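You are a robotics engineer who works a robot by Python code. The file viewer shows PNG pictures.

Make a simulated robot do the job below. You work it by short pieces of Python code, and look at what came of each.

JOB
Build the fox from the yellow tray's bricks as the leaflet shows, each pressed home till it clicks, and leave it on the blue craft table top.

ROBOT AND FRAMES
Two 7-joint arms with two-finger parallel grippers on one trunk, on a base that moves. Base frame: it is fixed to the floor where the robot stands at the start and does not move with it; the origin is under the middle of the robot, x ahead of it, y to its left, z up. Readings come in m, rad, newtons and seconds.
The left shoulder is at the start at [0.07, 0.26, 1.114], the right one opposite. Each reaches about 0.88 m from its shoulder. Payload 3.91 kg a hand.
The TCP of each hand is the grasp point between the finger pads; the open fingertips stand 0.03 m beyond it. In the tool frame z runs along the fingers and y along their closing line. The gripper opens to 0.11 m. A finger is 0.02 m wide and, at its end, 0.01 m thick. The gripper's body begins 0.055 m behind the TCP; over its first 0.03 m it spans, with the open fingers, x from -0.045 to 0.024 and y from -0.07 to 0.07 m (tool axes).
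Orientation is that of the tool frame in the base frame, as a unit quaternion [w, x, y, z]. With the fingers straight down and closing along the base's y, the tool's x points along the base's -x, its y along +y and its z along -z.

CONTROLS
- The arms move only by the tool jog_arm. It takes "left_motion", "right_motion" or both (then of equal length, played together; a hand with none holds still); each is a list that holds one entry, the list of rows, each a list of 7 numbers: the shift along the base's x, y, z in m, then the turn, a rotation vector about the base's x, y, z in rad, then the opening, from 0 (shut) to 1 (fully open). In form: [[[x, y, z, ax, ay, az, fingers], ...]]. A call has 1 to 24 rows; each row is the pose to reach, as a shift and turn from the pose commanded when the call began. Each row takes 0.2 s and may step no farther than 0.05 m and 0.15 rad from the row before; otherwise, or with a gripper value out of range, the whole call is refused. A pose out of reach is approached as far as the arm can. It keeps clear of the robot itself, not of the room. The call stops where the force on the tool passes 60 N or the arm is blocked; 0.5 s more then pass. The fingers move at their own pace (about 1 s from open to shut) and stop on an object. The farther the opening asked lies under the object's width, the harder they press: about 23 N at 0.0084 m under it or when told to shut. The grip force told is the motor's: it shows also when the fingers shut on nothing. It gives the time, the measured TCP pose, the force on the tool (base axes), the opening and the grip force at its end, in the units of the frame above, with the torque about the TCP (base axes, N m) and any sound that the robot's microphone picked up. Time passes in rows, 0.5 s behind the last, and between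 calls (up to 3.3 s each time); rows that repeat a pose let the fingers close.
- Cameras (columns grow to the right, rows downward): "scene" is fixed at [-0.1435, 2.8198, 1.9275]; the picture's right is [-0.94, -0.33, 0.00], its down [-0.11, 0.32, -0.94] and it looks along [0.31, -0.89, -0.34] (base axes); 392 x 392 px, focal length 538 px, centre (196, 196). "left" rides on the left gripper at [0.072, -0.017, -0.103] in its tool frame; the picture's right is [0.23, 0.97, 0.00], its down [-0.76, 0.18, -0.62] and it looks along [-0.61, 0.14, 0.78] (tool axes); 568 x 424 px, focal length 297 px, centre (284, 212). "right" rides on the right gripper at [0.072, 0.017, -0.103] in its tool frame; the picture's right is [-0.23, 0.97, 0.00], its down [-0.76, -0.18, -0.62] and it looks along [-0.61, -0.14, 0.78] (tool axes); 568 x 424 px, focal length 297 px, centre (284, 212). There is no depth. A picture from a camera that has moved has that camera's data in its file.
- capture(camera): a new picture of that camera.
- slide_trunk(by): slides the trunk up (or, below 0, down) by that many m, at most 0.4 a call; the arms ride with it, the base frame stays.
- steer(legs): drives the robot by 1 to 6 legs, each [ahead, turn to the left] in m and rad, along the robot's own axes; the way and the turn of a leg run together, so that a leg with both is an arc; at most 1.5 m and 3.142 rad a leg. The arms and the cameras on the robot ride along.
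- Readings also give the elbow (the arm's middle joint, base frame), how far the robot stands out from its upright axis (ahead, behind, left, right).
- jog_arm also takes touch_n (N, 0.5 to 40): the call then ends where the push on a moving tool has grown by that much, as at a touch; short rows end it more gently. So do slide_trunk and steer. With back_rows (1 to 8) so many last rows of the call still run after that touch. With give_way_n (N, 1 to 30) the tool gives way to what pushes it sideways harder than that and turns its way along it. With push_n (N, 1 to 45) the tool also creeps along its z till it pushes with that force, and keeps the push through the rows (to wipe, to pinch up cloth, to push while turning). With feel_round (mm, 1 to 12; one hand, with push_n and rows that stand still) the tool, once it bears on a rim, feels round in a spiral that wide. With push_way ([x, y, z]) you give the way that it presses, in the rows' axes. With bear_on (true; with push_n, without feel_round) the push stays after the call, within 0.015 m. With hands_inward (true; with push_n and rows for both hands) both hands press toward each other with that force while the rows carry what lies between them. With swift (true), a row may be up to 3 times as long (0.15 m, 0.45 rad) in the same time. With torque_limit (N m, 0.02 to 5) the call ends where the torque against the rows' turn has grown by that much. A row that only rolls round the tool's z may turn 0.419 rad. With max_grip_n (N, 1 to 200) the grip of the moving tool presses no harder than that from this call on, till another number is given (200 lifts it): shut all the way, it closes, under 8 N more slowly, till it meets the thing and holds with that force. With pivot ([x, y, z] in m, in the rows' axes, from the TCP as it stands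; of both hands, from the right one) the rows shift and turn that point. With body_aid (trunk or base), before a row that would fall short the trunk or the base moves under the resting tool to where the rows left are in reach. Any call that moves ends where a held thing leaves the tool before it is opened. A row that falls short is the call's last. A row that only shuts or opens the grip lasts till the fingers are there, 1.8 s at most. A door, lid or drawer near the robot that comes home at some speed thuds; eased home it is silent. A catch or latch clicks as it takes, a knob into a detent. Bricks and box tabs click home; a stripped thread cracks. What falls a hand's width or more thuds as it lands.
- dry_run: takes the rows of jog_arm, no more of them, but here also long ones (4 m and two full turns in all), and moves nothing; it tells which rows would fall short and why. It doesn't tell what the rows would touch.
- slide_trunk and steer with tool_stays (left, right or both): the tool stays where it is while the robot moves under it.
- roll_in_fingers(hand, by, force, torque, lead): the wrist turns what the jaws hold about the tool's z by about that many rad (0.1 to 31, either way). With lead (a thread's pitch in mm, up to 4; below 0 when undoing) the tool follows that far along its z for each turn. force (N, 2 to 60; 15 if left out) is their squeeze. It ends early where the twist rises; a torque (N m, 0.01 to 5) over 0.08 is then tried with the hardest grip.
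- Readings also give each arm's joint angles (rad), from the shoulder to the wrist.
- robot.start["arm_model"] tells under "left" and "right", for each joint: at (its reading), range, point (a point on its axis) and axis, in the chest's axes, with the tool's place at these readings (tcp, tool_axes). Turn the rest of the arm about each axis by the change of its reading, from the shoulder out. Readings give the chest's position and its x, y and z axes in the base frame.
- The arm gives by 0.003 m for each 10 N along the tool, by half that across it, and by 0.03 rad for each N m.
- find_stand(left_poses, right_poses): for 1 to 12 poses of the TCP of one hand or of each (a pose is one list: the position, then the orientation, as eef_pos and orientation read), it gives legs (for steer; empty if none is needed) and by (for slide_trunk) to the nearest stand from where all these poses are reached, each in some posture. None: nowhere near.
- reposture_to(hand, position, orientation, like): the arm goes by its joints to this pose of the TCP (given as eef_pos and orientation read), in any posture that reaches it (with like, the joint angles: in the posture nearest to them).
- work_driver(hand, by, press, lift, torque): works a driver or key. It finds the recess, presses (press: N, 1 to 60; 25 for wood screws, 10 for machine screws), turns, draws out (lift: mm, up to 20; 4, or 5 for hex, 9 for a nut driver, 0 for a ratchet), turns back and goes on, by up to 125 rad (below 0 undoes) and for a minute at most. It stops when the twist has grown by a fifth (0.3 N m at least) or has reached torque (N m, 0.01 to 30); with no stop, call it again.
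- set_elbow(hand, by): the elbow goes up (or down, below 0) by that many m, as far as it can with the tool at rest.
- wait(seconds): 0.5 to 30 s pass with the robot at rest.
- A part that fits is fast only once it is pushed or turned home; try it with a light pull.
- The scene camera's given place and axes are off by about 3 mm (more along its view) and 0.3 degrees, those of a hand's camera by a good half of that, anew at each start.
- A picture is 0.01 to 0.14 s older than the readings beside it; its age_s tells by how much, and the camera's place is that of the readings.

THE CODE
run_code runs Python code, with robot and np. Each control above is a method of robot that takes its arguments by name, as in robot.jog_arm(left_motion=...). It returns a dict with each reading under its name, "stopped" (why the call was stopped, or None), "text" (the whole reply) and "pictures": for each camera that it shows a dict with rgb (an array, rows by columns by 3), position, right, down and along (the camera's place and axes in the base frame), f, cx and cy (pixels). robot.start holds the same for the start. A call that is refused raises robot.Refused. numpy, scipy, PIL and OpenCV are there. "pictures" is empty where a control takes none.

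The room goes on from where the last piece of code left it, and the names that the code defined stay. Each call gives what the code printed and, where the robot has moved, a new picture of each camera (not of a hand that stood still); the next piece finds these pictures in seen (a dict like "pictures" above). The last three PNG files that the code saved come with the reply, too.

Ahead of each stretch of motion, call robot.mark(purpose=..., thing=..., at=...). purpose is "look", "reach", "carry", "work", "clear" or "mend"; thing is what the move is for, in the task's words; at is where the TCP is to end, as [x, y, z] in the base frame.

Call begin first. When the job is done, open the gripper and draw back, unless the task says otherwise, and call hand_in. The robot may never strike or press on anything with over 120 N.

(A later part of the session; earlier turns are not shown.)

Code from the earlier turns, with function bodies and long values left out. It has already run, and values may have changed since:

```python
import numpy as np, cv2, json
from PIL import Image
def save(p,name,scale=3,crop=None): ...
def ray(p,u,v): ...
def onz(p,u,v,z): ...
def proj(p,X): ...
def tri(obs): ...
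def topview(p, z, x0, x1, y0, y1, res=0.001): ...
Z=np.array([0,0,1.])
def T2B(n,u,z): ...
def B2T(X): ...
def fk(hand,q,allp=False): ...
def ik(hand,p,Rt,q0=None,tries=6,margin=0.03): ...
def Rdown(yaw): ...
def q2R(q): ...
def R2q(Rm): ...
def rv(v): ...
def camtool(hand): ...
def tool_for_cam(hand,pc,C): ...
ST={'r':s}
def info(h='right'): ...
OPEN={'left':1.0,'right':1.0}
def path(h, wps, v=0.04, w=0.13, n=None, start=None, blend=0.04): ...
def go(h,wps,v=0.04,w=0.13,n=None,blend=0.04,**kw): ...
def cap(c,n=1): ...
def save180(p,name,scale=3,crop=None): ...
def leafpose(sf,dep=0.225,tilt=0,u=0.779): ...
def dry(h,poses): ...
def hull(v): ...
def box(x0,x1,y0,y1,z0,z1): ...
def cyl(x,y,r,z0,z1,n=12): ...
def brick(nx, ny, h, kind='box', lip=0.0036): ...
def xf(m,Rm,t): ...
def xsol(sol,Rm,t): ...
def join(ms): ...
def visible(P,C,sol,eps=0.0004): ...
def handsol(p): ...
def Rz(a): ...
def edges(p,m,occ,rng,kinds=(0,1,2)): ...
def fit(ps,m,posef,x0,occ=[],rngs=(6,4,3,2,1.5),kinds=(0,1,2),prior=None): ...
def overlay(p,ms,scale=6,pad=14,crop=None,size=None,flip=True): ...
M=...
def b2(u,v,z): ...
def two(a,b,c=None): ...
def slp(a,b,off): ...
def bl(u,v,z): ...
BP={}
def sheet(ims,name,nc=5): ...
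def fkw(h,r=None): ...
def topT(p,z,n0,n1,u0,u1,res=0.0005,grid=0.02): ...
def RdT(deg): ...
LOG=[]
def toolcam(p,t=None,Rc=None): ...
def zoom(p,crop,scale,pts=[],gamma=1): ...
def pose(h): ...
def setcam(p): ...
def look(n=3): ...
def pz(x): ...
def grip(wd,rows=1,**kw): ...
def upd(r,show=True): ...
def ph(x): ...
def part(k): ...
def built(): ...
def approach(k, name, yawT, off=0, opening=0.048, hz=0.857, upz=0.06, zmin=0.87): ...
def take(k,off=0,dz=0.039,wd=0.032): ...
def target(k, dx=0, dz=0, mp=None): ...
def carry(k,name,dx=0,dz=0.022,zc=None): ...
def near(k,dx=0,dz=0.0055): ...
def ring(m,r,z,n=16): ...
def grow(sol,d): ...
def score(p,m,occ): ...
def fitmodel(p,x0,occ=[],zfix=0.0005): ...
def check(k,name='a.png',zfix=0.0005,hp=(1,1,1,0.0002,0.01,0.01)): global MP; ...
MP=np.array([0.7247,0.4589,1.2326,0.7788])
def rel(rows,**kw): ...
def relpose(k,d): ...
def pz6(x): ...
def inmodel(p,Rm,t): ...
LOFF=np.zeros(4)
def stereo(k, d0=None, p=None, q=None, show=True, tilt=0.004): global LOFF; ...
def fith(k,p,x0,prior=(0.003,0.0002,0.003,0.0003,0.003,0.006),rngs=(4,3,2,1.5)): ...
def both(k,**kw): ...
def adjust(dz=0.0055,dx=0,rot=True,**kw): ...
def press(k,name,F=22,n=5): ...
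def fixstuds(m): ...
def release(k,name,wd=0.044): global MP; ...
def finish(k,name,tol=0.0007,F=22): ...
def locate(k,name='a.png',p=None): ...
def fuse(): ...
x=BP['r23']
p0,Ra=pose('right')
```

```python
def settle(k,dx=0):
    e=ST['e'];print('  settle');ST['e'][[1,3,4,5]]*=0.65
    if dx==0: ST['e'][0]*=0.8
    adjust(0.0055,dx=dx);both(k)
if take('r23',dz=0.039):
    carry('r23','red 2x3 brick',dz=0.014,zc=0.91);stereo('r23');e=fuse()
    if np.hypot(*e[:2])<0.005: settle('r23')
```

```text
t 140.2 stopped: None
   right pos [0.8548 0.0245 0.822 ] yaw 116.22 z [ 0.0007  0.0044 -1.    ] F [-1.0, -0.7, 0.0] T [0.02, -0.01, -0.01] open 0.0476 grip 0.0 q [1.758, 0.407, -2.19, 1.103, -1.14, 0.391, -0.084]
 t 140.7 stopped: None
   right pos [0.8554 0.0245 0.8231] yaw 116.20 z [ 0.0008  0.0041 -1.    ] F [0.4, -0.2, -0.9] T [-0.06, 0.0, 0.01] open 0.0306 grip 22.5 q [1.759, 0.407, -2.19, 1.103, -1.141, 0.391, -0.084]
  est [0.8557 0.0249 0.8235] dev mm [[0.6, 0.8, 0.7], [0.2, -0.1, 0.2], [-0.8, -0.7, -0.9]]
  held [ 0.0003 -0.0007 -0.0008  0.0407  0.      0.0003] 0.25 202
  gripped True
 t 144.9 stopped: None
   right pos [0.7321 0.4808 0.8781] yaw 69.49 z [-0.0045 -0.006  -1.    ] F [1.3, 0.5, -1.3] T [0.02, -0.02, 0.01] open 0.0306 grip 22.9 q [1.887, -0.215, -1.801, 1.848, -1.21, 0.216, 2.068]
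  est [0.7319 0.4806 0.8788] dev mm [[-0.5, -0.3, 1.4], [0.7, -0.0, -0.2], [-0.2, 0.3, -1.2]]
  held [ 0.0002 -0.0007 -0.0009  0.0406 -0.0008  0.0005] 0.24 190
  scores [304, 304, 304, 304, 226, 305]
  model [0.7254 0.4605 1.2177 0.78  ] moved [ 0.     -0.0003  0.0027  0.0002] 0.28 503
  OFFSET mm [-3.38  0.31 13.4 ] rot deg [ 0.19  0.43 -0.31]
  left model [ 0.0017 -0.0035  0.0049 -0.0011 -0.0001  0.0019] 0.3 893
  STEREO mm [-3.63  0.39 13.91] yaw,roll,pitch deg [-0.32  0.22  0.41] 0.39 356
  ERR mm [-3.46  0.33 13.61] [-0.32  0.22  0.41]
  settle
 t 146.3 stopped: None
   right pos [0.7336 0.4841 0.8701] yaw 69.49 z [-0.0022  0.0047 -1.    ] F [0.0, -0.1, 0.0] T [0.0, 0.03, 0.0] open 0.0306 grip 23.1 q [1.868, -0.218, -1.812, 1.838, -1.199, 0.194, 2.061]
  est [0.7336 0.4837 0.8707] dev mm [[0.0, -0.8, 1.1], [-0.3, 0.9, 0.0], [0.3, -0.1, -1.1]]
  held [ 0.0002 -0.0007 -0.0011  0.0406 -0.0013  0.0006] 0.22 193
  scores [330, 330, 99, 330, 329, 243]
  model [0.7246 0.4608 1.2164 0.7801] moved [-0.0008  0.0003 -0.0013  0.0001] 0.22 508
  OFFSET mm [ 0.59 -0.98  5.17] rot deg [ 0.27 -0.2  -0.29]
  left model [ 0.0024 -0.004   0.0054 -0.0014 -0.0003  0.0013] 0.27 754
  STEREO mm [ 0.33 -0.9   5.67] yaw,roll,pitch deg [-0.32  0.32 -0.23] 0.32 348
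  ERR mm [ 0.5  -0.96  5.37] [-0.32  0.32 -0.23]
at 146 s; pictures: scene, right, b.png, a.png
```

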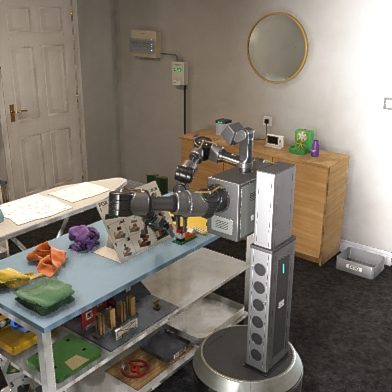

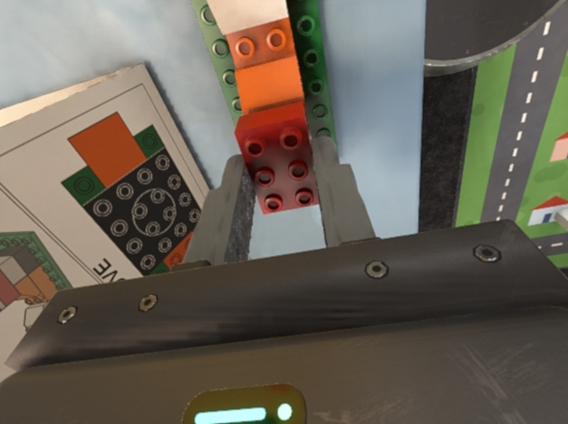

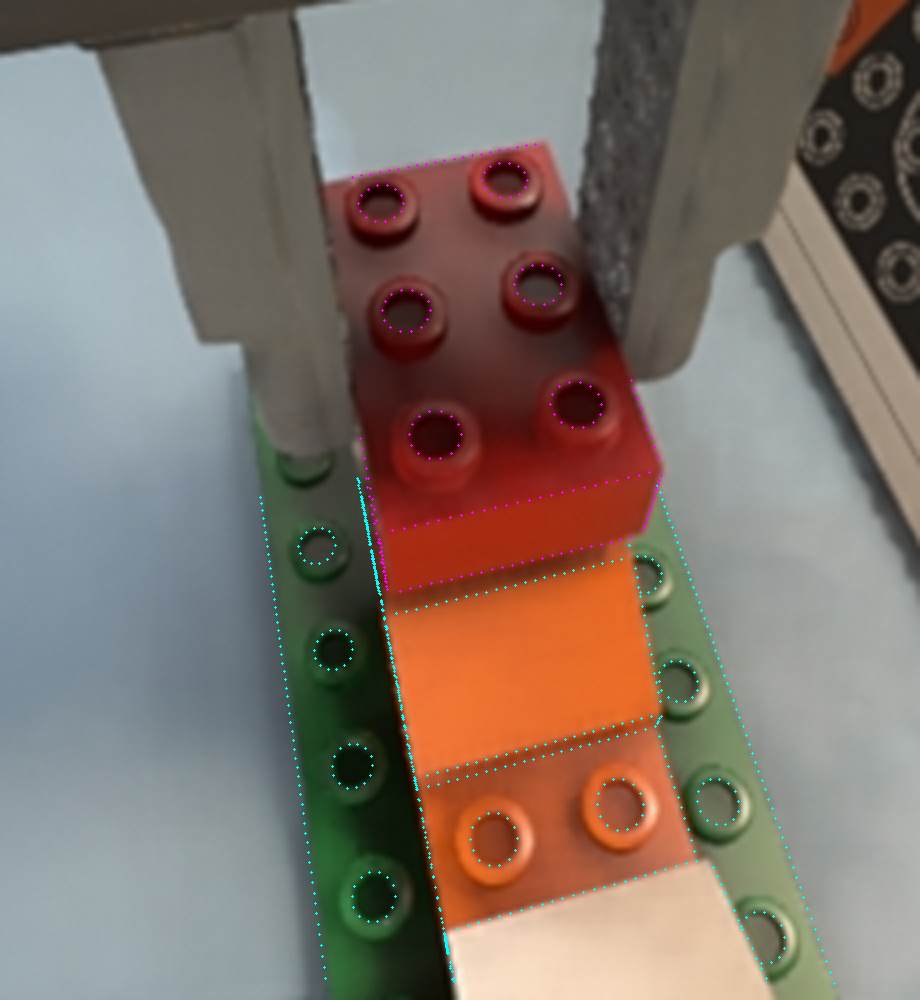

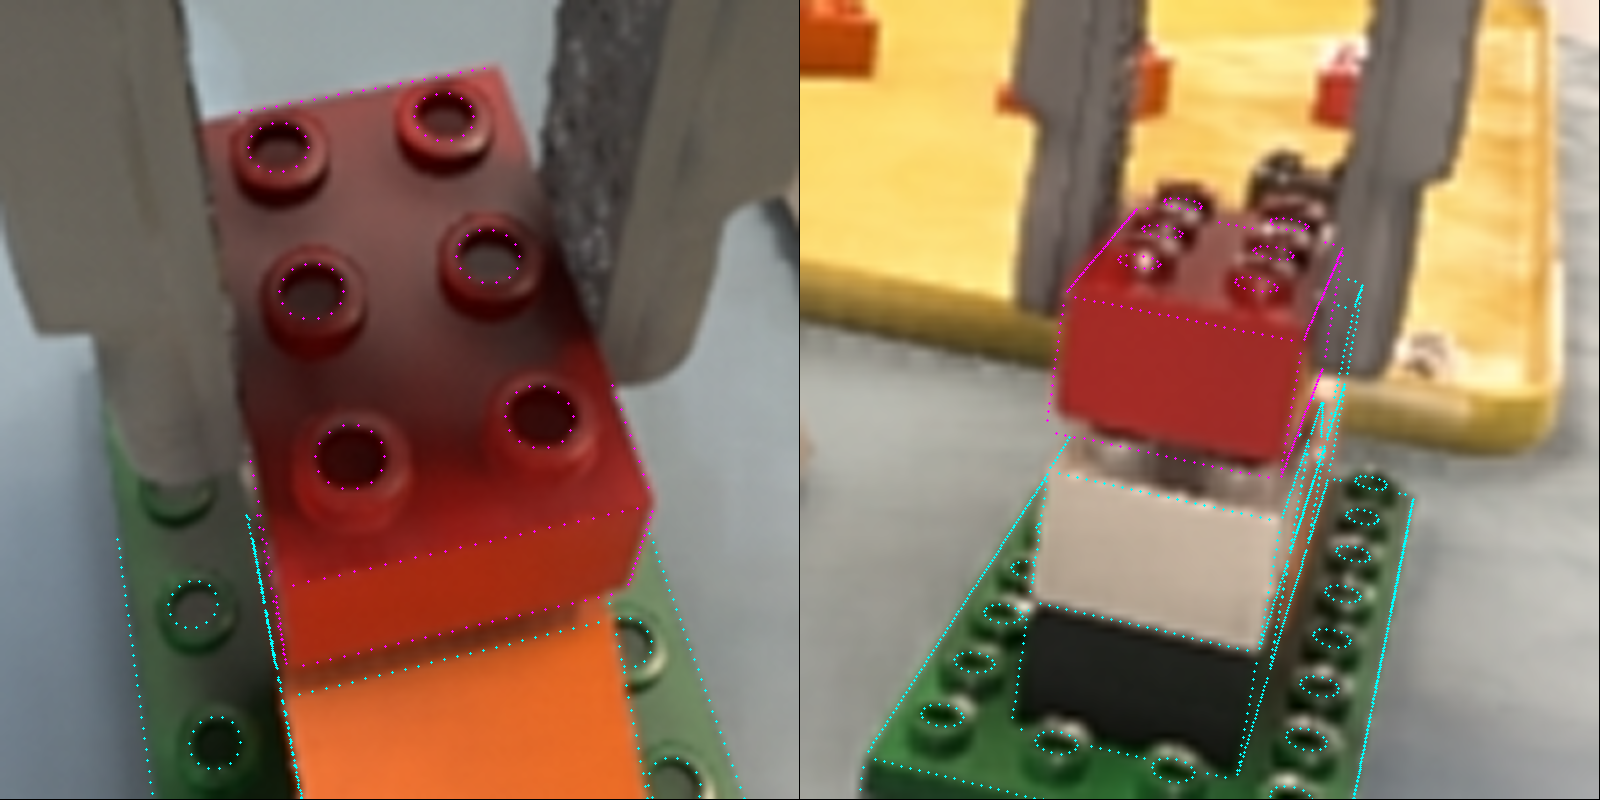

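```python
def stereo(k,d0=None,p=None,q=None,show=True,tilt=0.004):
    global LOFF
    p=LOG[-1] if p is None else p;q=cap('left',5) if q is None else q;ST['q']=q
    d=np.r_[ST['off'],np.radians(ST['rot'])[[2,0,1]]] if d0 is None else np.array(d0,float);din=d.copy()
    B=built();Rm,t=pz(MP);occ=grow(xf(xf(M[k],*relpose(k,d)),Rm,t)['sol'],0.0015)+handsol(p);res=[]
    for dd in([0,0,0,0],[.0015,0,0,0],[-.0015,0,0,0],[0,0,0,.0015],[0,0,0,-.0015]):
        x,e,n=fit([q],B,pz6,np.r_[MP+LOFF+dd,0,0],occ=occ,rngs=(3,2,1.5),kinds=(0,2),prior=[0.003,0.003,0.003,0.003,0.003,0.003]);res.append((score(q,xf(B,*pz6(x)),occ),x,e,n))
    sc,xl,e,n=max(res,key=lambda r:r[0]);print('  left model',xl-np.r_[MP,0,0],round(e,2),n);LOFF=0.5*(LOFF+xl[:4]-MP)
    pm=inmodel(p,Rm,t);qm=inmodel(q,*pz6(xl));occ=grow(B['sol'],-0.0005)+grow(handsol(pm)[1:],-0.0015)
    v=relpose(k,d)[1]+[0,0,M[k]['h']/2]-pm['position'];v=v/v[2];res=[]
    for s_ in(-0.002,-0.001,0,0.001,0.002,0.003):
        dd,e,n=fit([pm,qm],M[k],lambda d:relpose(k,d),d+np.r_[v*s_,0,0,0],occ=occ,rngs=(2.5,2,1.5),prior=[0.003,0.003,0.003,0.004,tilt,tilt])
        hm=xf(M[k],*relpose(k,dd));res.append((score(pm,hm,occ)+score(qm,hm,occ),dd,e,n))
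    sc,d,e,n=max(res,key=lambda r:r[0])
    print('  STEREO mm',np.round(d[:3]*1000,2),'yaw,roll,pitch deg',np.round(np.degrees(d[3:]),2),round(e,2),n,[round(r[0]) for r in res]);ST['d']=d
    if d0 is None:
        c=pm['Rt'].T@(v*(d[2]-din[2]-0.0004));ST['xh'][[0,3]]+=c[[0,2]]
    if show:
        hm=xf(M[k],*relpose(k,d));ims=[]
        for c,w in((pm,85),(qm,60)):
            u,v=proj(c,relpose(k,d)[1]).astype(int);ims.append(overlay(c,[B,hm],crop=(u-w,max(0,v-w),u+w,v+w),size=800))
        sheet(ims,'a.png',2)
    return d
stereo('r23');fuse()
```

```text
left model [ 0.0023 -0.0041  0.0052 -0.0015 -0.0002  0.0014] 0.27 738
  STEREO mm [ 0.33 -0.9   5.67] yaw,roll,pitch deg [-0.32  0.32 -0.23] 0.32 347 [161, 161, 161, 161, 152, 146]
  ERR mm [ 0.5  -0.96  5.37] [-0.32  0.32 -0.23]
at 146 s; pictures: a.png
```

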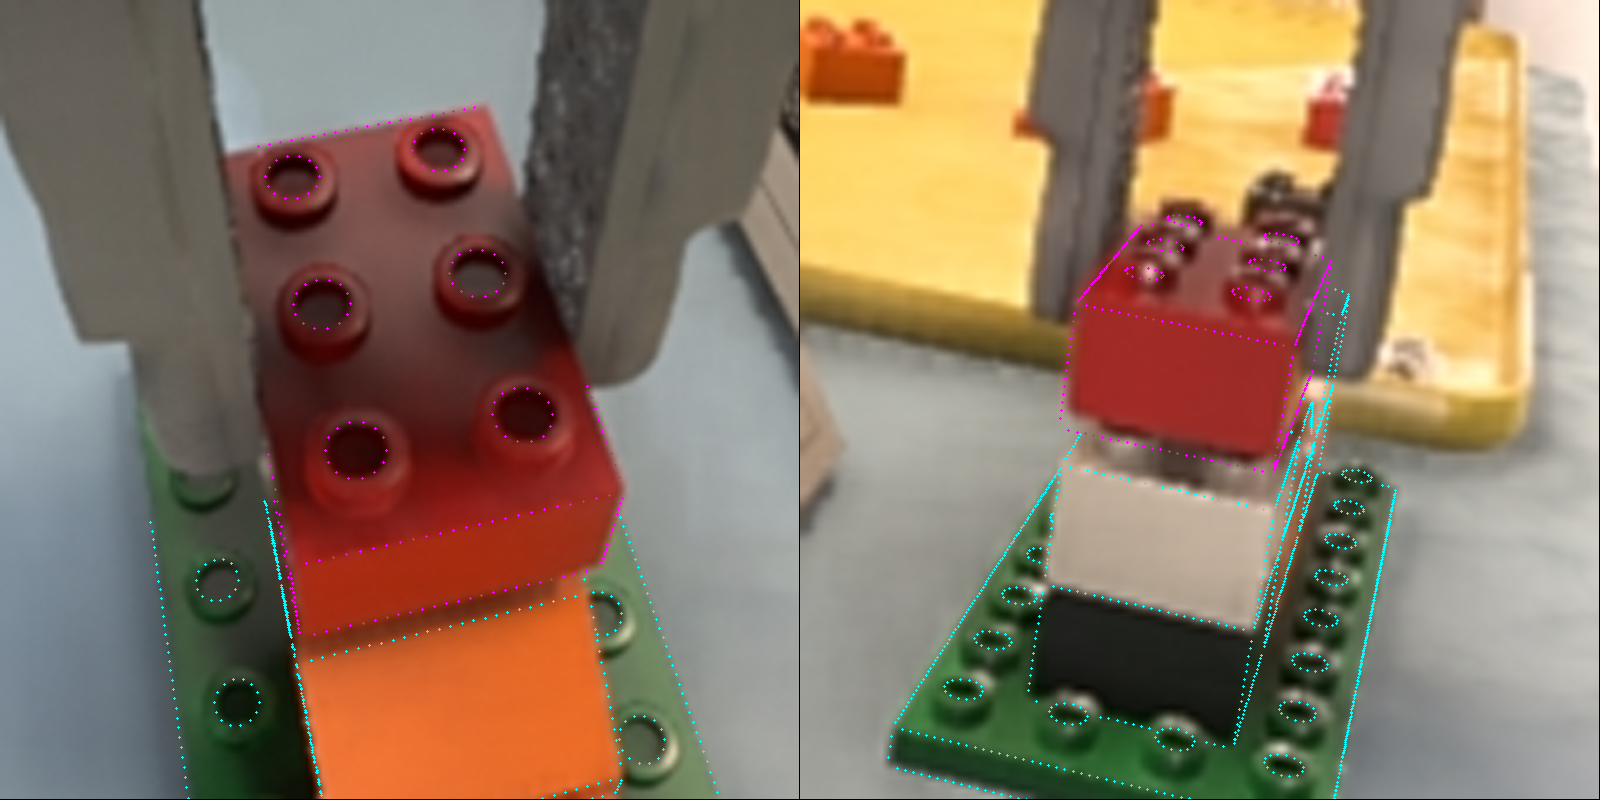

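```python
def stereo(k,d0=None,p=None,q=None,show=True,tilt=0.004):
    global LOFF
    p=LOG[-1] if p is None else p;q=cap('left',5) if q is None else q;ST['q']=q
    d=np.r_[ST['off'],np.radians(ST['rot'])[[2,0,1]]] if d0 is None else np.array(d0,float);din=d.copy()
    B=built();Rm,t=pz(MP);occ=grow(xf(xf(M[k],*relpose(k,d)),Rm,t)['sol'],0.0015)+handsol(p);res=[]
    for dd in([0,0,0,0],[.0015,0,0,0],[-.0015,0,0,0],[0,0,0,.0015],[0,0,0,-.0015]):
        x,e,n=fit([q],B,pz6,np.r_[MP+LOFF+dd,0,0],occ=occ,rngs=(3,2,1.5),kinds=(0,2),prior=[0.003,0.003,0.003,0.003,0.003,0.003]);res.append((score(q,xf(B,*pz6(x)),occ),x,e,n))
    sc,xl,e,n=max(res,key=lambda r:r[0]);print('  left model',xl-np.r_[MP,0,0],round(e,2),n);LOFF=0.5*(LOFF+xl[:4]-MP)
    pm=inmodel(p,Rm,t);qm=inmodel(q,*pz6(xl));occ=grow(B['sol'],-0.0005)+grow(handsol(pm)[1:],-0.0015)
    v=relpose(k,d)[1]+[-0.004,0,M[k]['h']*0.85]-pm['position'];v=v/v[2];res=[]
    for s_ in(-0.002,-0.001,0,0.001,0.002,0.003):
        pf=lambda y:relpose(k,d+np.r_[v*y[0],0,0,0]+[0,y[1],0,0,0,0])
        y,e,n=fit([qm],M[k],pf,[s_,0],occ=occ,rngs=(2.5,2,1.5),kinds=(0,2),prior=[0.003,0.0005])
        res.append((score(qm,xf(M[k],*pf(y)),occ),y,e,n))
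    sc,y,e,n=max(res,key=lambda r:r[0]);d=d+np.r_[v*y[0],0,0,0]
    print('  STEREO mm',np.round(d[:3]*1000,2),'yaw,roll,pitch deg',np.round(np.degrees(d[3:]),2),round(e,2),n,[round(r[0]) for r in res],y);ST['d']=d
    if d0 is None:
        c=pm['Rt'].T@(v*(d[2]-din[2]-0.0004));ST['xh'][[0,3]]+=c[[0,2]]
    if show:
        hm=xf(M[k],*relpose(k,d));ims=[]
        for c,w in((pm,85),(qm,60)):
            u,v=proj(c,relpose(k,d)[1]).astype(int);ims.append(overlay(c,[B,hm],crop=(u-w,max(0,v-w),u+w,v+w),size=800))
        sheet(ims,'a.png',2)
    return d
def fuse():
    d=ST['d'].copy();d[0]+=0.00025;d[2]-=0.0005;ST['e']=d;print('  ERR mm',np.round(d[:3]*1000,2),np.round(np.degrees(d[3:]),2));return d
stereo('r23');fuse();both('r23')
```

```text
left model [ 0.0023 -0.0042  0.005  -0.0015 -0.0003  0.0013] 0.28 739
  STEREO mm [-0.69 -0.66  7.55] yaw,roll,pitch deg [-0.29  0.27 -0.2 ] 0.28 112 [56, 81, 82, 84, 84, 86] [ 0.0024 -0.    ]
  ERR mm [-0.44 -0.66  7.05] [-0.29  0.27 -0.2 ]
  est [0.7336 0.4837 0.8707] dev mm [[0.0, -0.8, 1.1], [-0.3, 0.9, 0.0], [0.3, -0.1, -1.1]]
  held [ 0.0012 -0.0006 -0.0017  0.0387 -0.0008  0.0016] 0.5 200
  scores [332, 332, 332, 332, 236, 246]
  model [0.7246 0.4608 1.2161 0.7802] moved [-0.     -0.     -0.0002  0.    ] 0.22 510
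  OFFSET mm [-0.39 -0.91  6.99] rot deg [ 0.24 -0.14 -0.31]
  left model [ 0.0023 -0.0042  0.0052 -0.0016 -0.0004  0.0013] 0.28 769
  STEREO mm [-0.7  -0.83  7.56] yaw,roll,pitch deg [-0.31  0.24 -0.14] 0.28 111 [87, 87, 88, 88, 87, 63] [0.0006 0.0001]
  ERR mm [-0.45 -0.83  7.06] [-0.31  0.24 -0.14]
at 146 s; pictures: b.png, a.png
```

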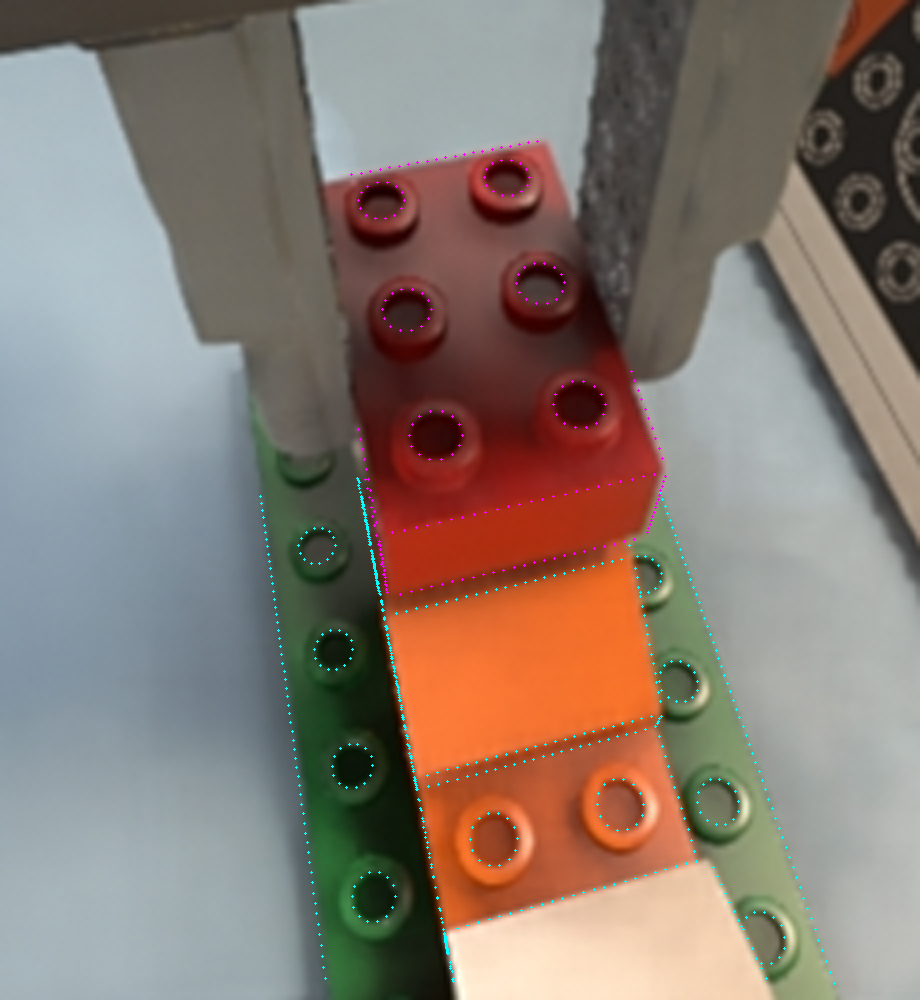

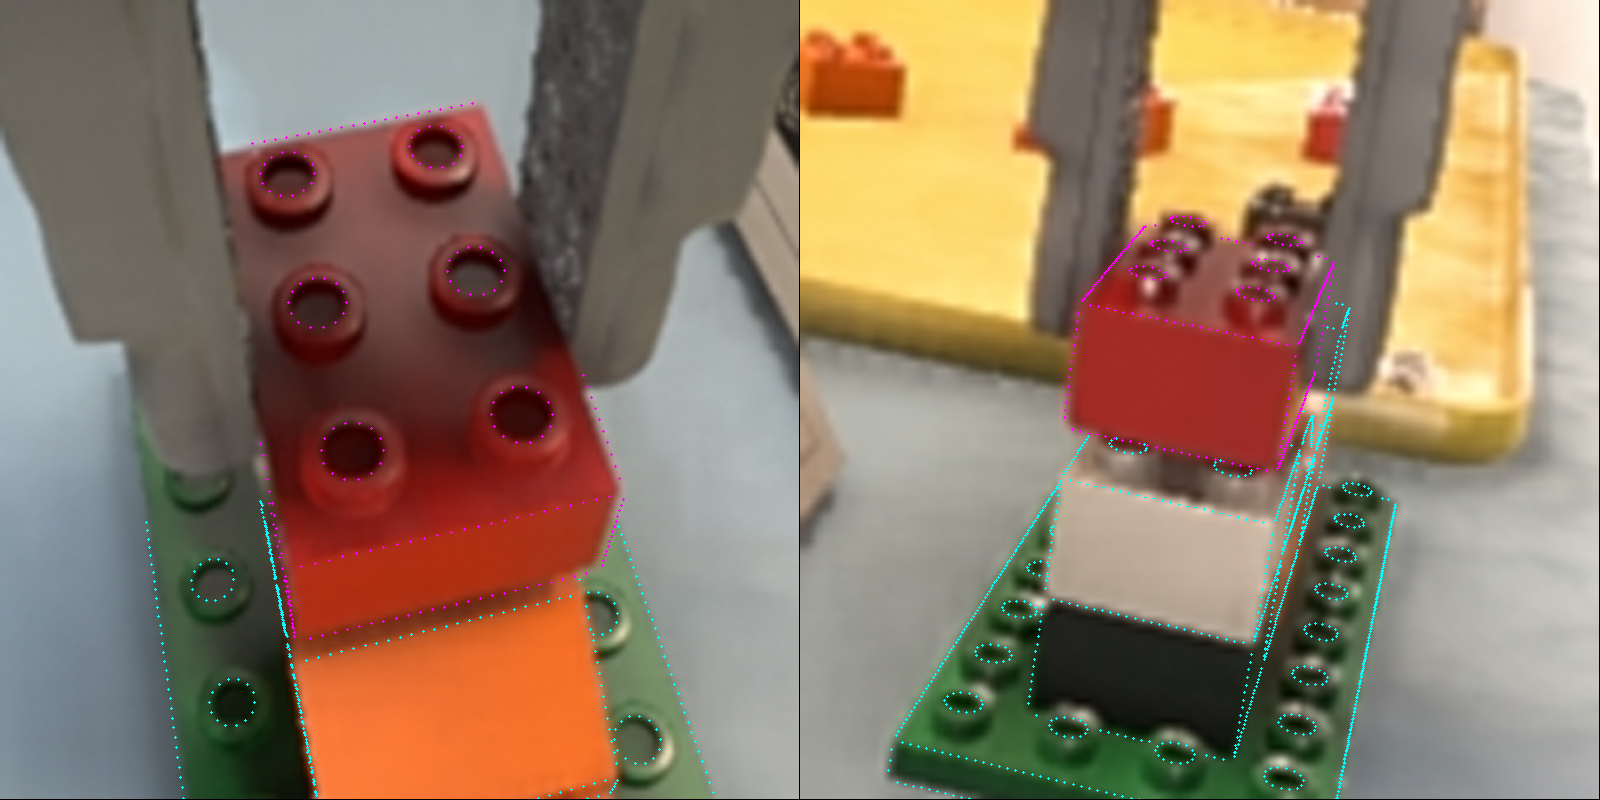

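```python
ST['e'][0]=-0.0002
finish('r23','red 2x3 brick')
```

```text
t 146.8 stopped: None
   right pos [0.7326 0.4842 0.8679] yaw 69.51 z [ 0.0004  0.0051 -1.    ] F [0.0, -1.2, 0.1] T [-0.01, 0.0, 0.0] open 0.0306 grip 22.8 q [1.866, -0.22, -1.813, 1.841, -1.197, 0.188, 2.065]
  est [0.733  0.4841 0.8687] dev mm [[0.8, -0.3, 1.5], [-0.9, -0.2, -1.2], [0.1, 0.5, -0.3]]
  held [ 0.0013 -0.0005 -0.0028  0.0388 -0.0002  0.0033] 0.48 198
  scores [317, 317, 318, 316, 317, 226]
  model [0.725  0.4609 1.2156 0.7797] moved [ 0.0004  0.0002 -0.0005 -0.0005] 0.25 508
  OFFSET mm [-0.69  0.13  5.4 ] rot deg [ 0.09 -0.08 -0.33]
  left model [ 0.0019 -0.0044  0.0056 -0.0012 -0.0003  0.0013] 0.27 737
  STEREO mm [-0.87  0.17  5.73] yaw,roll,pitch deg [-0.33  0.09 -0.08] 0.34 91 [86, 85, 85, 84, 84, 81] [0.0003 0.    ]
  ERR mm [-0.62  0.17  5.23] [-0.33  0.09 -0.08]
 t 148.1 stopped: None
  >> heard: click
   right pos [0.7326 0.4843 0.8637] yaw 69.48 z [ 0.0038  0.0047 -1.    ] F [-0.6, -2.3, 21.9] T [-0.09, 0.03, 0.0] open 0.0306 grip 22.9 q [1.852, -0.225, -1.822, 1.833, -1.197, 0.175, 2.061]
  est [0.733  0.4839 0.8638] dev mm [[0.7, -0.9, 0.2], [-0.6, 0.0, -0.2], [-0.1, 0.9, -0.0]]
  held [ 0.001  -0.0004 -0.0039  0.039   0.0005  0.0045] 0.41 198
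  scores [285, 285, 285, 266, 204, 284]
  model [0.7251 0.4604 1.217  0.78  ] moved [ 0.0001 -0.0006  0.0014  0.0003] 0.29 485
  OFFSET mm [0.03 0.23 0.02] rot deg [-0.16 -0.03 -0.5 ]
  left model [ 0.0008 -0.0044  0.0044 -0.0013 -0.0008  0.0013] 0.23 663
  STEREO mm [-0.38  0.34  0.77] yaw,roll,pitch deg [-0.5  -0.16 -0.03] 0.3 112 [78, 76, 76, 76, 75, 74] [ 0.0008 -0.0002]
  ERR mm [-0.13  0.34  0.27] [-0.5  -0.16 -0.03]
CLICK True
at 148 s; pictures: scene, right, b.png, a.png
```

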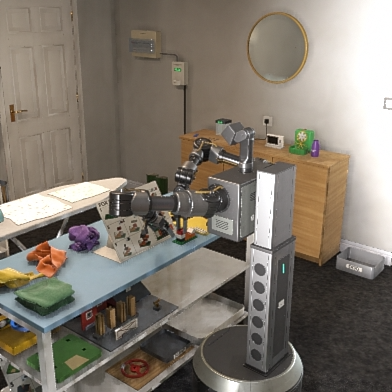

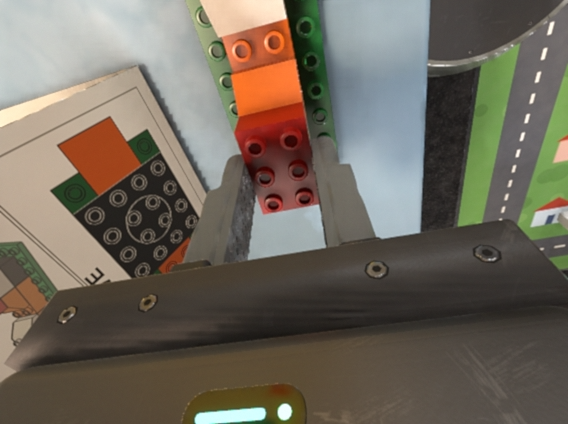

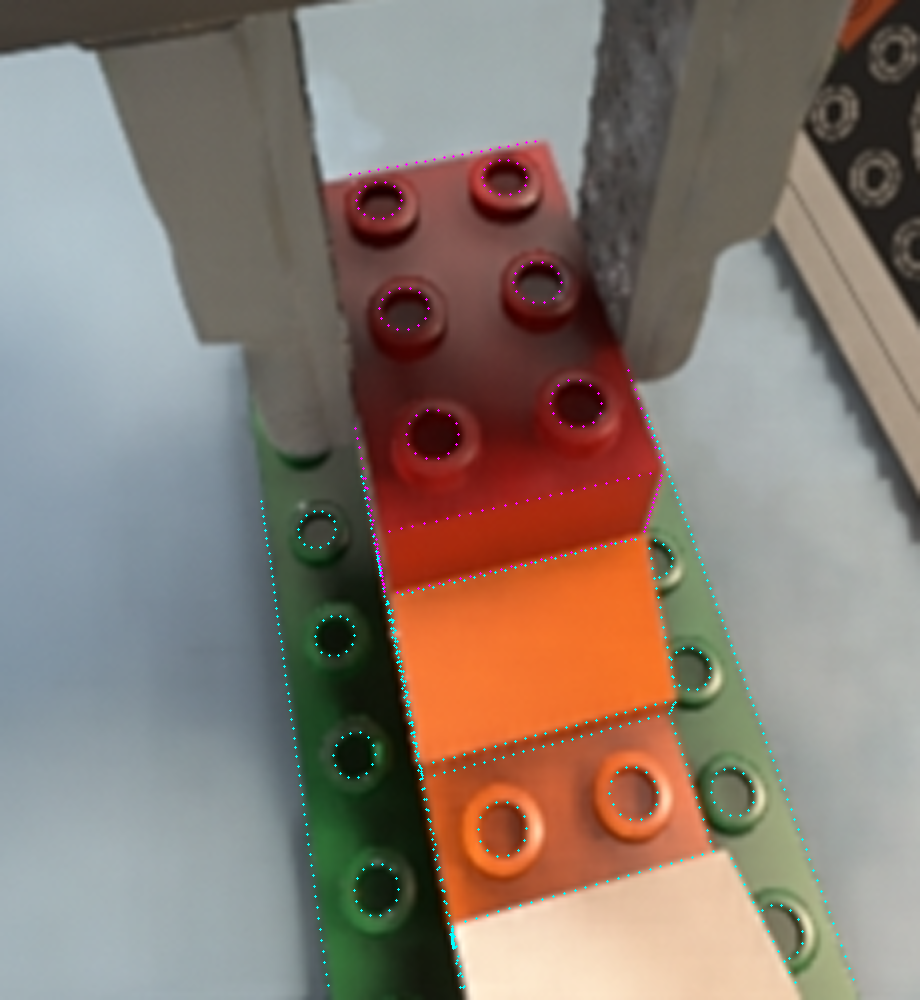

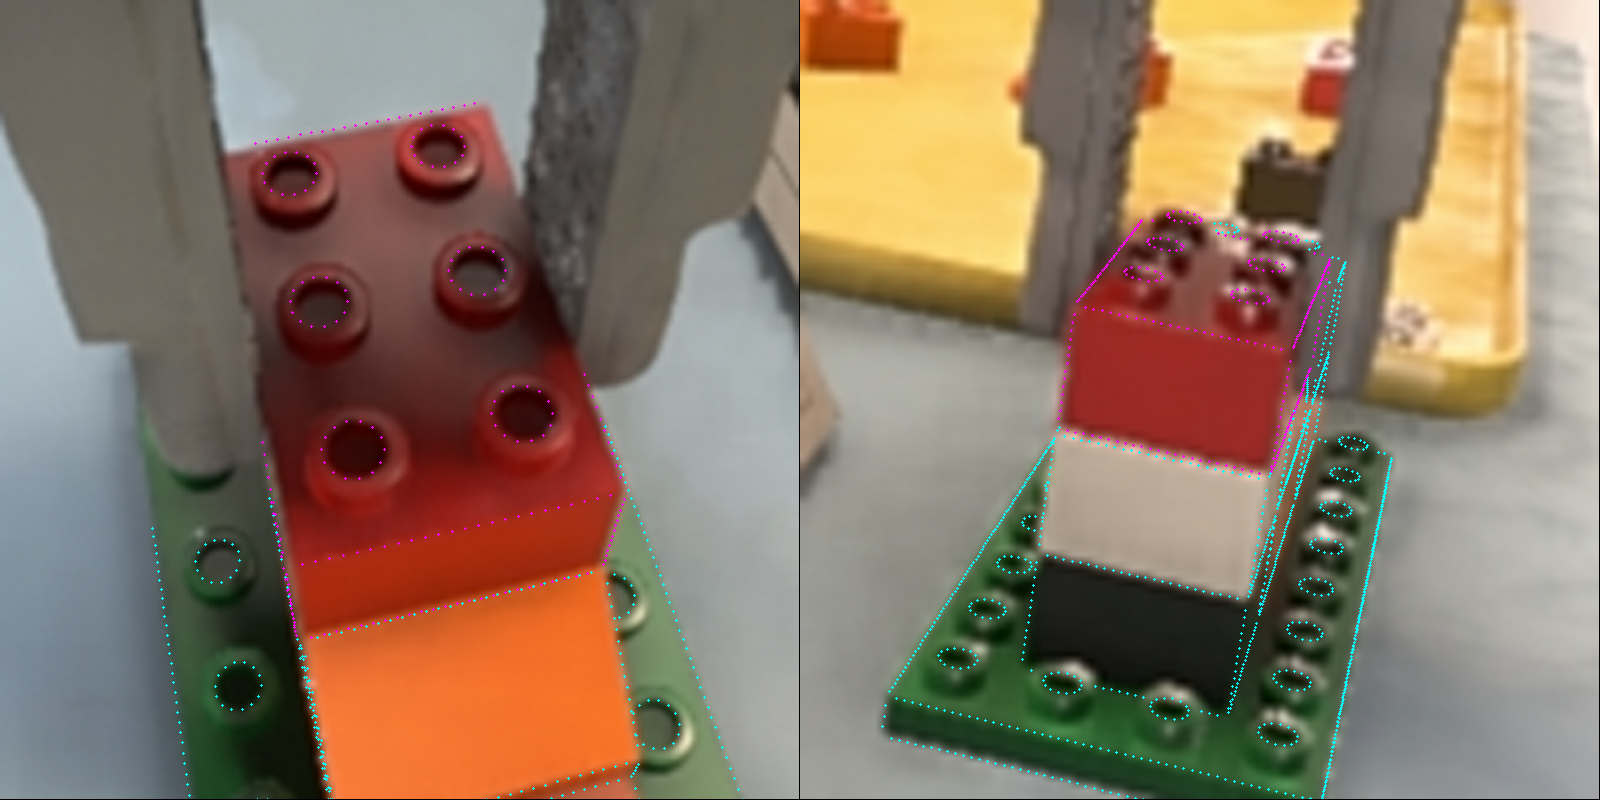

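```python
x=BP['w25'];release('r23','red 2x3 brick');p0,Ra=pose('right')
if dry('right',[(p0+0.06*Z,Ra),([x[0],x[1],0.857],RdT(171)),([x[0],x[1],0.81],RdT(171))]):
    p=approach('w25','white 2x5 plate',171,off=-0.020,upz=0.04,opening=0.040,hz=0.845,zmin=0.89)
    x=BP['w25'];print([B2T(np.r_[x[:2],0]+Rz(x[2])@[a,-0.0159,0]) for a in(-0.04,-0.03,-0.01,0.04)])
    Image.fromarray(np.hstack([topT(p,z,0.04,0.16,0.44,0.52,0.0002,0.01) for z in(0.783,0.789,0.7945)])).save('b.png')
```

```text
t 149.0 stopped: None
   right pos [0.7323 0.4863 0.8628] yaw 69.48 z [-0.0045  0.0006 -1.    ] F [-0.3, 0.1, 0.3] T [0.0, -0.03, 0.05] open 0.0446 grip 0.1 q [1.854, -0.229, -1.819, 1.829, -1.203, 0.187, 2.061]
  est [0.7323 0.486  0.8638] dev mm [[0.0, -0.7, 1.9], [0.2, 0.3, -1.3], [-0.2, 0.4, -0.6]]
  scores [513, 513, 478, 513, 512, 499]
  model [0.725  0.4608 1.2144 0.7787] moved [-0.0001  0.0004 -0.0027 -0.0013] 0.39 1002
every row is in reach
 t 151.9 stopped: None
   right pos [0.7047 0.3297 0.8442] yaw 152.22 z [ 0.0008  0.0054 -1.    ] F [0.3, 0.0, 0.4] T [-0.03, -0.02, 0.01] open 0.0415 grip 0.0 q [1.888, 0.154, -2.005, 2.145, -1.082, 0.058, 0.497]
  est [0.7055 0.3298 0.8449] dev mm [[1.5, 0.1, 1.4], [-0.6, -0.6, -0.6], [-1.0, 0.5, -0.8]]
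  brick [0.6839 0.34   2.6521 0.7835] moved [-0.004  -0.0005 -0.0035  0.0008] 0.19 413 271 [0.0863 0.4695 0.    ]
[array([0.1282, 0.4791, 0.    ]), array([0.1184, 0.4806, 0.    ]), array([0.0986, 0.4837, 0.    ]), array([0.0492, 0.4914, 0.    ])]
at 152 s; pictures: scene, right, a.png, b.png
```

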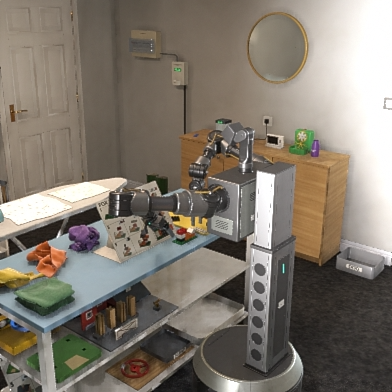

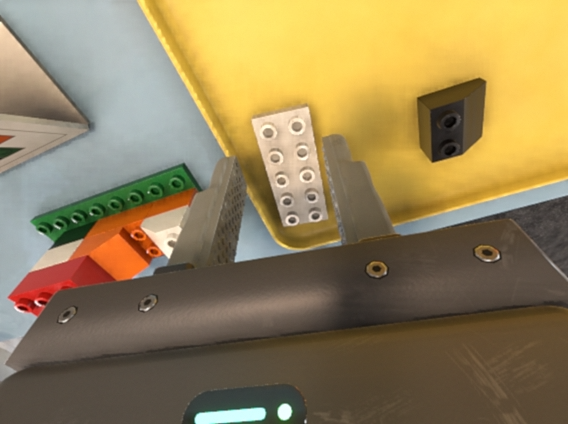

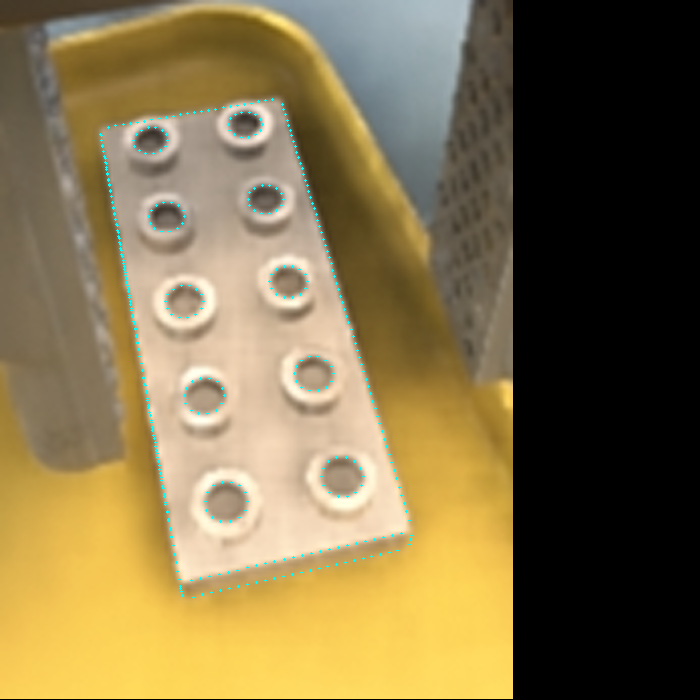

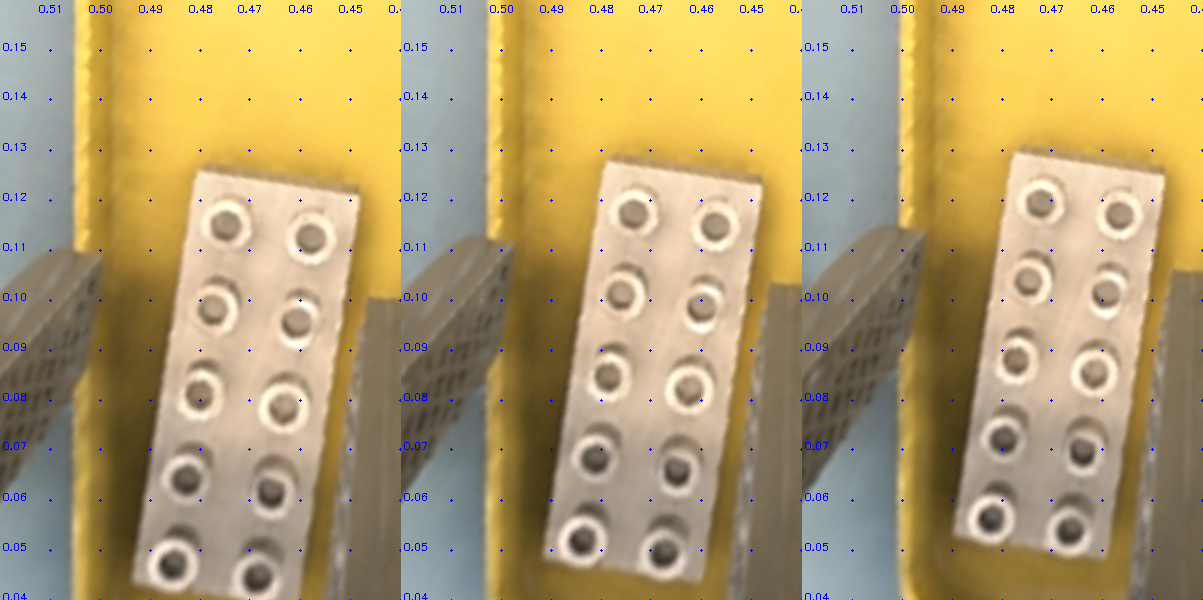

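```python
def wtp(z): x=BP['w25'];return np.r_[x[:2],z]+Rz(x[2])@[-0.020,0.0034,0],Rdown(x[2])
go('right',[(*wtp(0.831),None)],v=0.01)
p=locate('w25');c=p['Rt'].T@(pz(BP['w25'])[1]-p['tcp']);print(c)
if abs(c[1]+0.0034)<0.0022:
    d=p['Rt']@[0,0.7*(c[1]+0.0034),0];dz=0.8166-p['tcp'][2]
    rel([[d[0],d[1],dz*f] for f in(0.15,0.45,0.75,1)],touch_n=3)
    p=locate('w25');c=p['Rt'].T@(pz(BP['w25'])[1]-p['tcp']);print(c)
```

```text
t 153.1 stopped: None
   right pos [0.7005 0.328  0.831 ] yaw 152.02 z [ 0.001  0.004 -1.   ] F [0.8, -0.4, -0.1] T [0.02, -0.01, -0.01] open 0.0415 grip 0.0 q [1.859, 0.154, -2.021, 2.152, -1.08, 0.019, 0.501]
  est [0.7013 0.3275 0.8315] dev mm [[1.5, -1.0, 1.0], [-0.3, 0.2, -0.5], [-1.3, 0.8, -0.5]]
  brick [0.6844 0.3397 2.6494 0.7831] moved [ 0.0005 -0.0003 -0.0027  0.0004] 0.2 413 265 [0.0869 0.4694 0.    ]
[-0.0205 -0.0026  0.0484]
 t 154.4 stopped: None
   right pos [0.7007 0.3271 0.8154] yaw 152.06 z [ 0.001  0.004 -1.   ] F [-0.1, 0.9, 0.0] T [-0.01, -0.04, -0.03] open 0.0415 grip 0.1 q [1.824, 0.148, -2.04, 2.136, -1.075, -0.016, 0.489]
  est [0.7008 0.3268 0.8159] dev mm [[0.0, -0.6, 1.1], [0.6, -0.7, -0.5], [-0.7, 1.2, -0.5]]
  brick [0.6843 0.3394 2.653  0.7832] moved [-0.0002 -0.0003  0.0036  0.0005] 0.23 312 189 [0.0869 0.4691 0.    ]
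[-0.0204 -0.0033  0.0328]
at 154 s; pictures: scene, right, a.png
```

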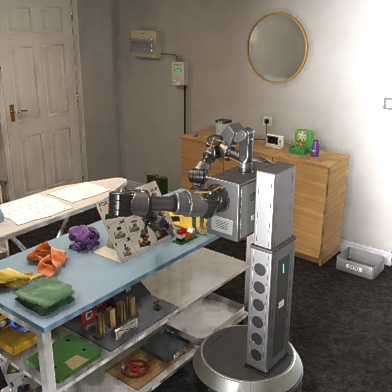

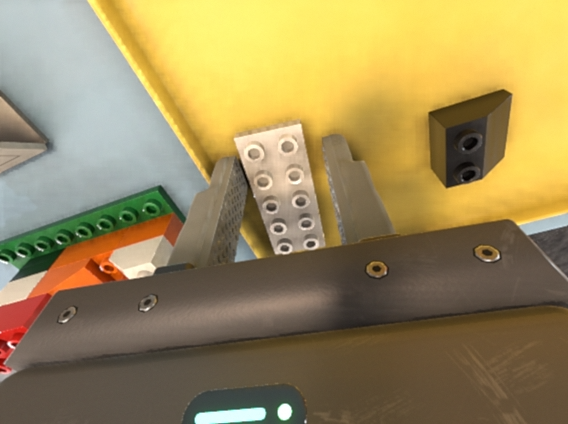

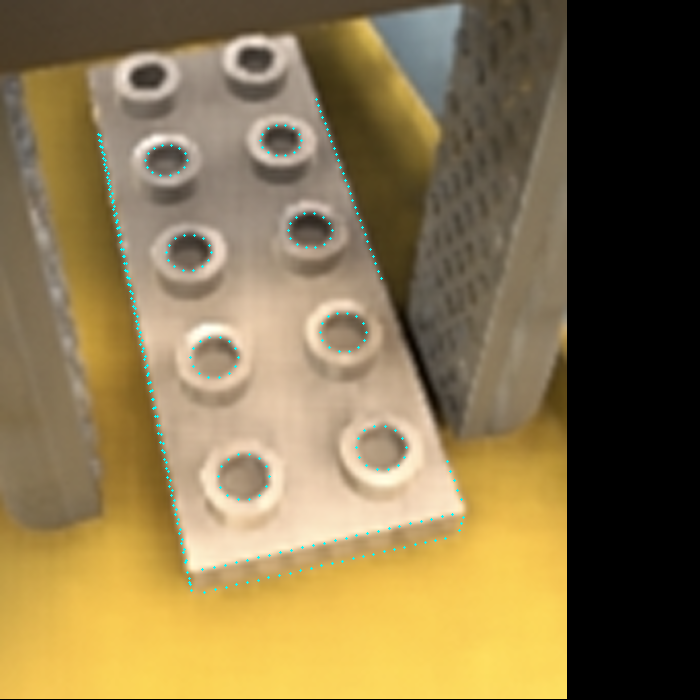

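```python
pp=[p for p in LOG if np.linalg.norm(p['tcp']-[0.733,0.4839,0.8638])<0.0004][0];q=ST['q']
q2=dict(q,position=q['position']-np.array([0.0008,-0.0044,-0.0013]))
pts=proj(q2,[pp['tcp']+pp['Rt']@[-0.0105,-0.0007+y,z] for y in(-0.023,-0.018,0.018,0.023) for z in(0.028,0.030,0.032,0.034)]+[pp['tcp']+pp['Rt']@[0.001-0.024,-0.0007+y,0.039] for y in(-0.016,0.016)])
Image.fromarray(zoom(q,(230,140,330,220),12,pts)[::-1,::-1]).save('a.png')
```

```text
at 154 s; pictures: a.png
```

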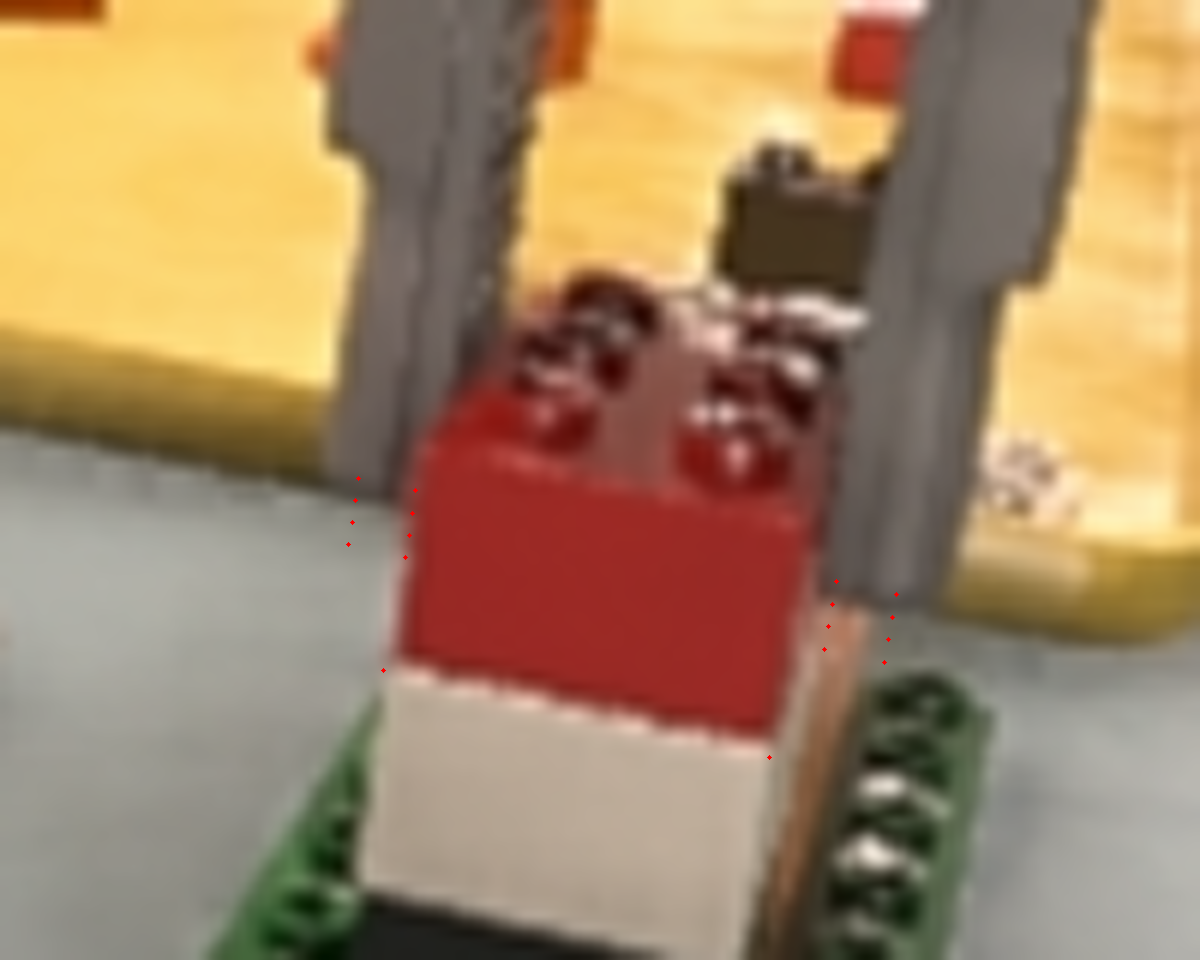

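```python
g=0.018/0.11;upd(robot.jog_arm(right_motion=[[[0,0,-0.0006,0,0,0,g]]]));OPEN['right']=g;info()
p=look();ST['xh']=fith('w25',p,[-0.0204,-0.0007,0,0.0327,0,0],prior=(0.003,0.0003,0.003,0.0005,0.01,0.01))
if 0.027<p['opening']<0.034:
    p0,Ra=pose('right');tp,Rt=target('w25',0,0.014);robot.mark(purpose='carry',thing='white 2x5 plate',at=target('w25')[0].tolist())
    go('right',[(np.r_[p0[:2],0.895],None,None),(np.r_[tp[:2],0.915],Rt,None),(tp,None,None)],v=0.04,w=0.14,blend=0.025)
    both('w25')
```

```text
t 155.1 stopped: None
   right pos [0.7002 0.3277 0.8151] yaw 152.03 z [ 0.0031 -0.0027 -1.    ] F [-0.7, 0.8, 1.2] T [0.0, 0.01, 0.0] open 0.0312 grip 22.8 q [1.824, 0.141, -2.04, 2.138, -1.08, -0.019, 0.496]
  est [0.7005 0.3272 0.8153] dev mm [[0.6, -1.0, 0.3], [0.6, -0.6, -0.2], [-1.2, 1.6, -0.2]]
  held [-0.0203 -0.0008 -0.0043  0.0323 -0.003  -0.0079] 0.39 201
 t 158.5 stopped: None
   right pos [0.7318 0.4799 0.8902] yaw 69.66 z [-0.0009  0.0012 -1.    ] F [0.2, 0.9, 0.1] T [-0.03, -0.02, 0.01] open 0.0312 grip 23.2 q [1.918, -0.202, -1.789, 1.866, -1.199, 0.236, 2.075]
  est [0.7321 0.4799 0.8903] dev mm [[0.7, 0.0, 0.4], [-0.0, 0.6, -0.2], [-0.7, -0.6, -0.1]]
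  held [-0.0205 -0.0008 -0.0058  0.0323 -0.0032 -0.0078] 0.37 199
  scores [441, 440, 441, 112, 441, 441]
  model [0.7253 0.4606 1.2215 0.7798] moved [ 0.0003 -0.0002  0.0071  0.001 ] 0.28 694
  OFFSET mm [ 0.98 -0.78 14.28] rot deg [ 0.2  -0.47 -0.65]
  left model [ 0.0006 -0.0039 -0.0001 -0.0006  0.0006  0.0011] 0.31 994
  STEREO mm [ 0.66 -0.71 14.75] yaw,roll,pitch deg [-0.65  0.2  -0.47] 0.39 160 [87, 116, 117, 117, 109, 112] [ 0.0005 -0.0002]
  ERR mm [ 0.91 -0.71 14.25] [-0.65  0.2  -0.47]
at 159 s; pictures: scene, right, b.png, a.png
```

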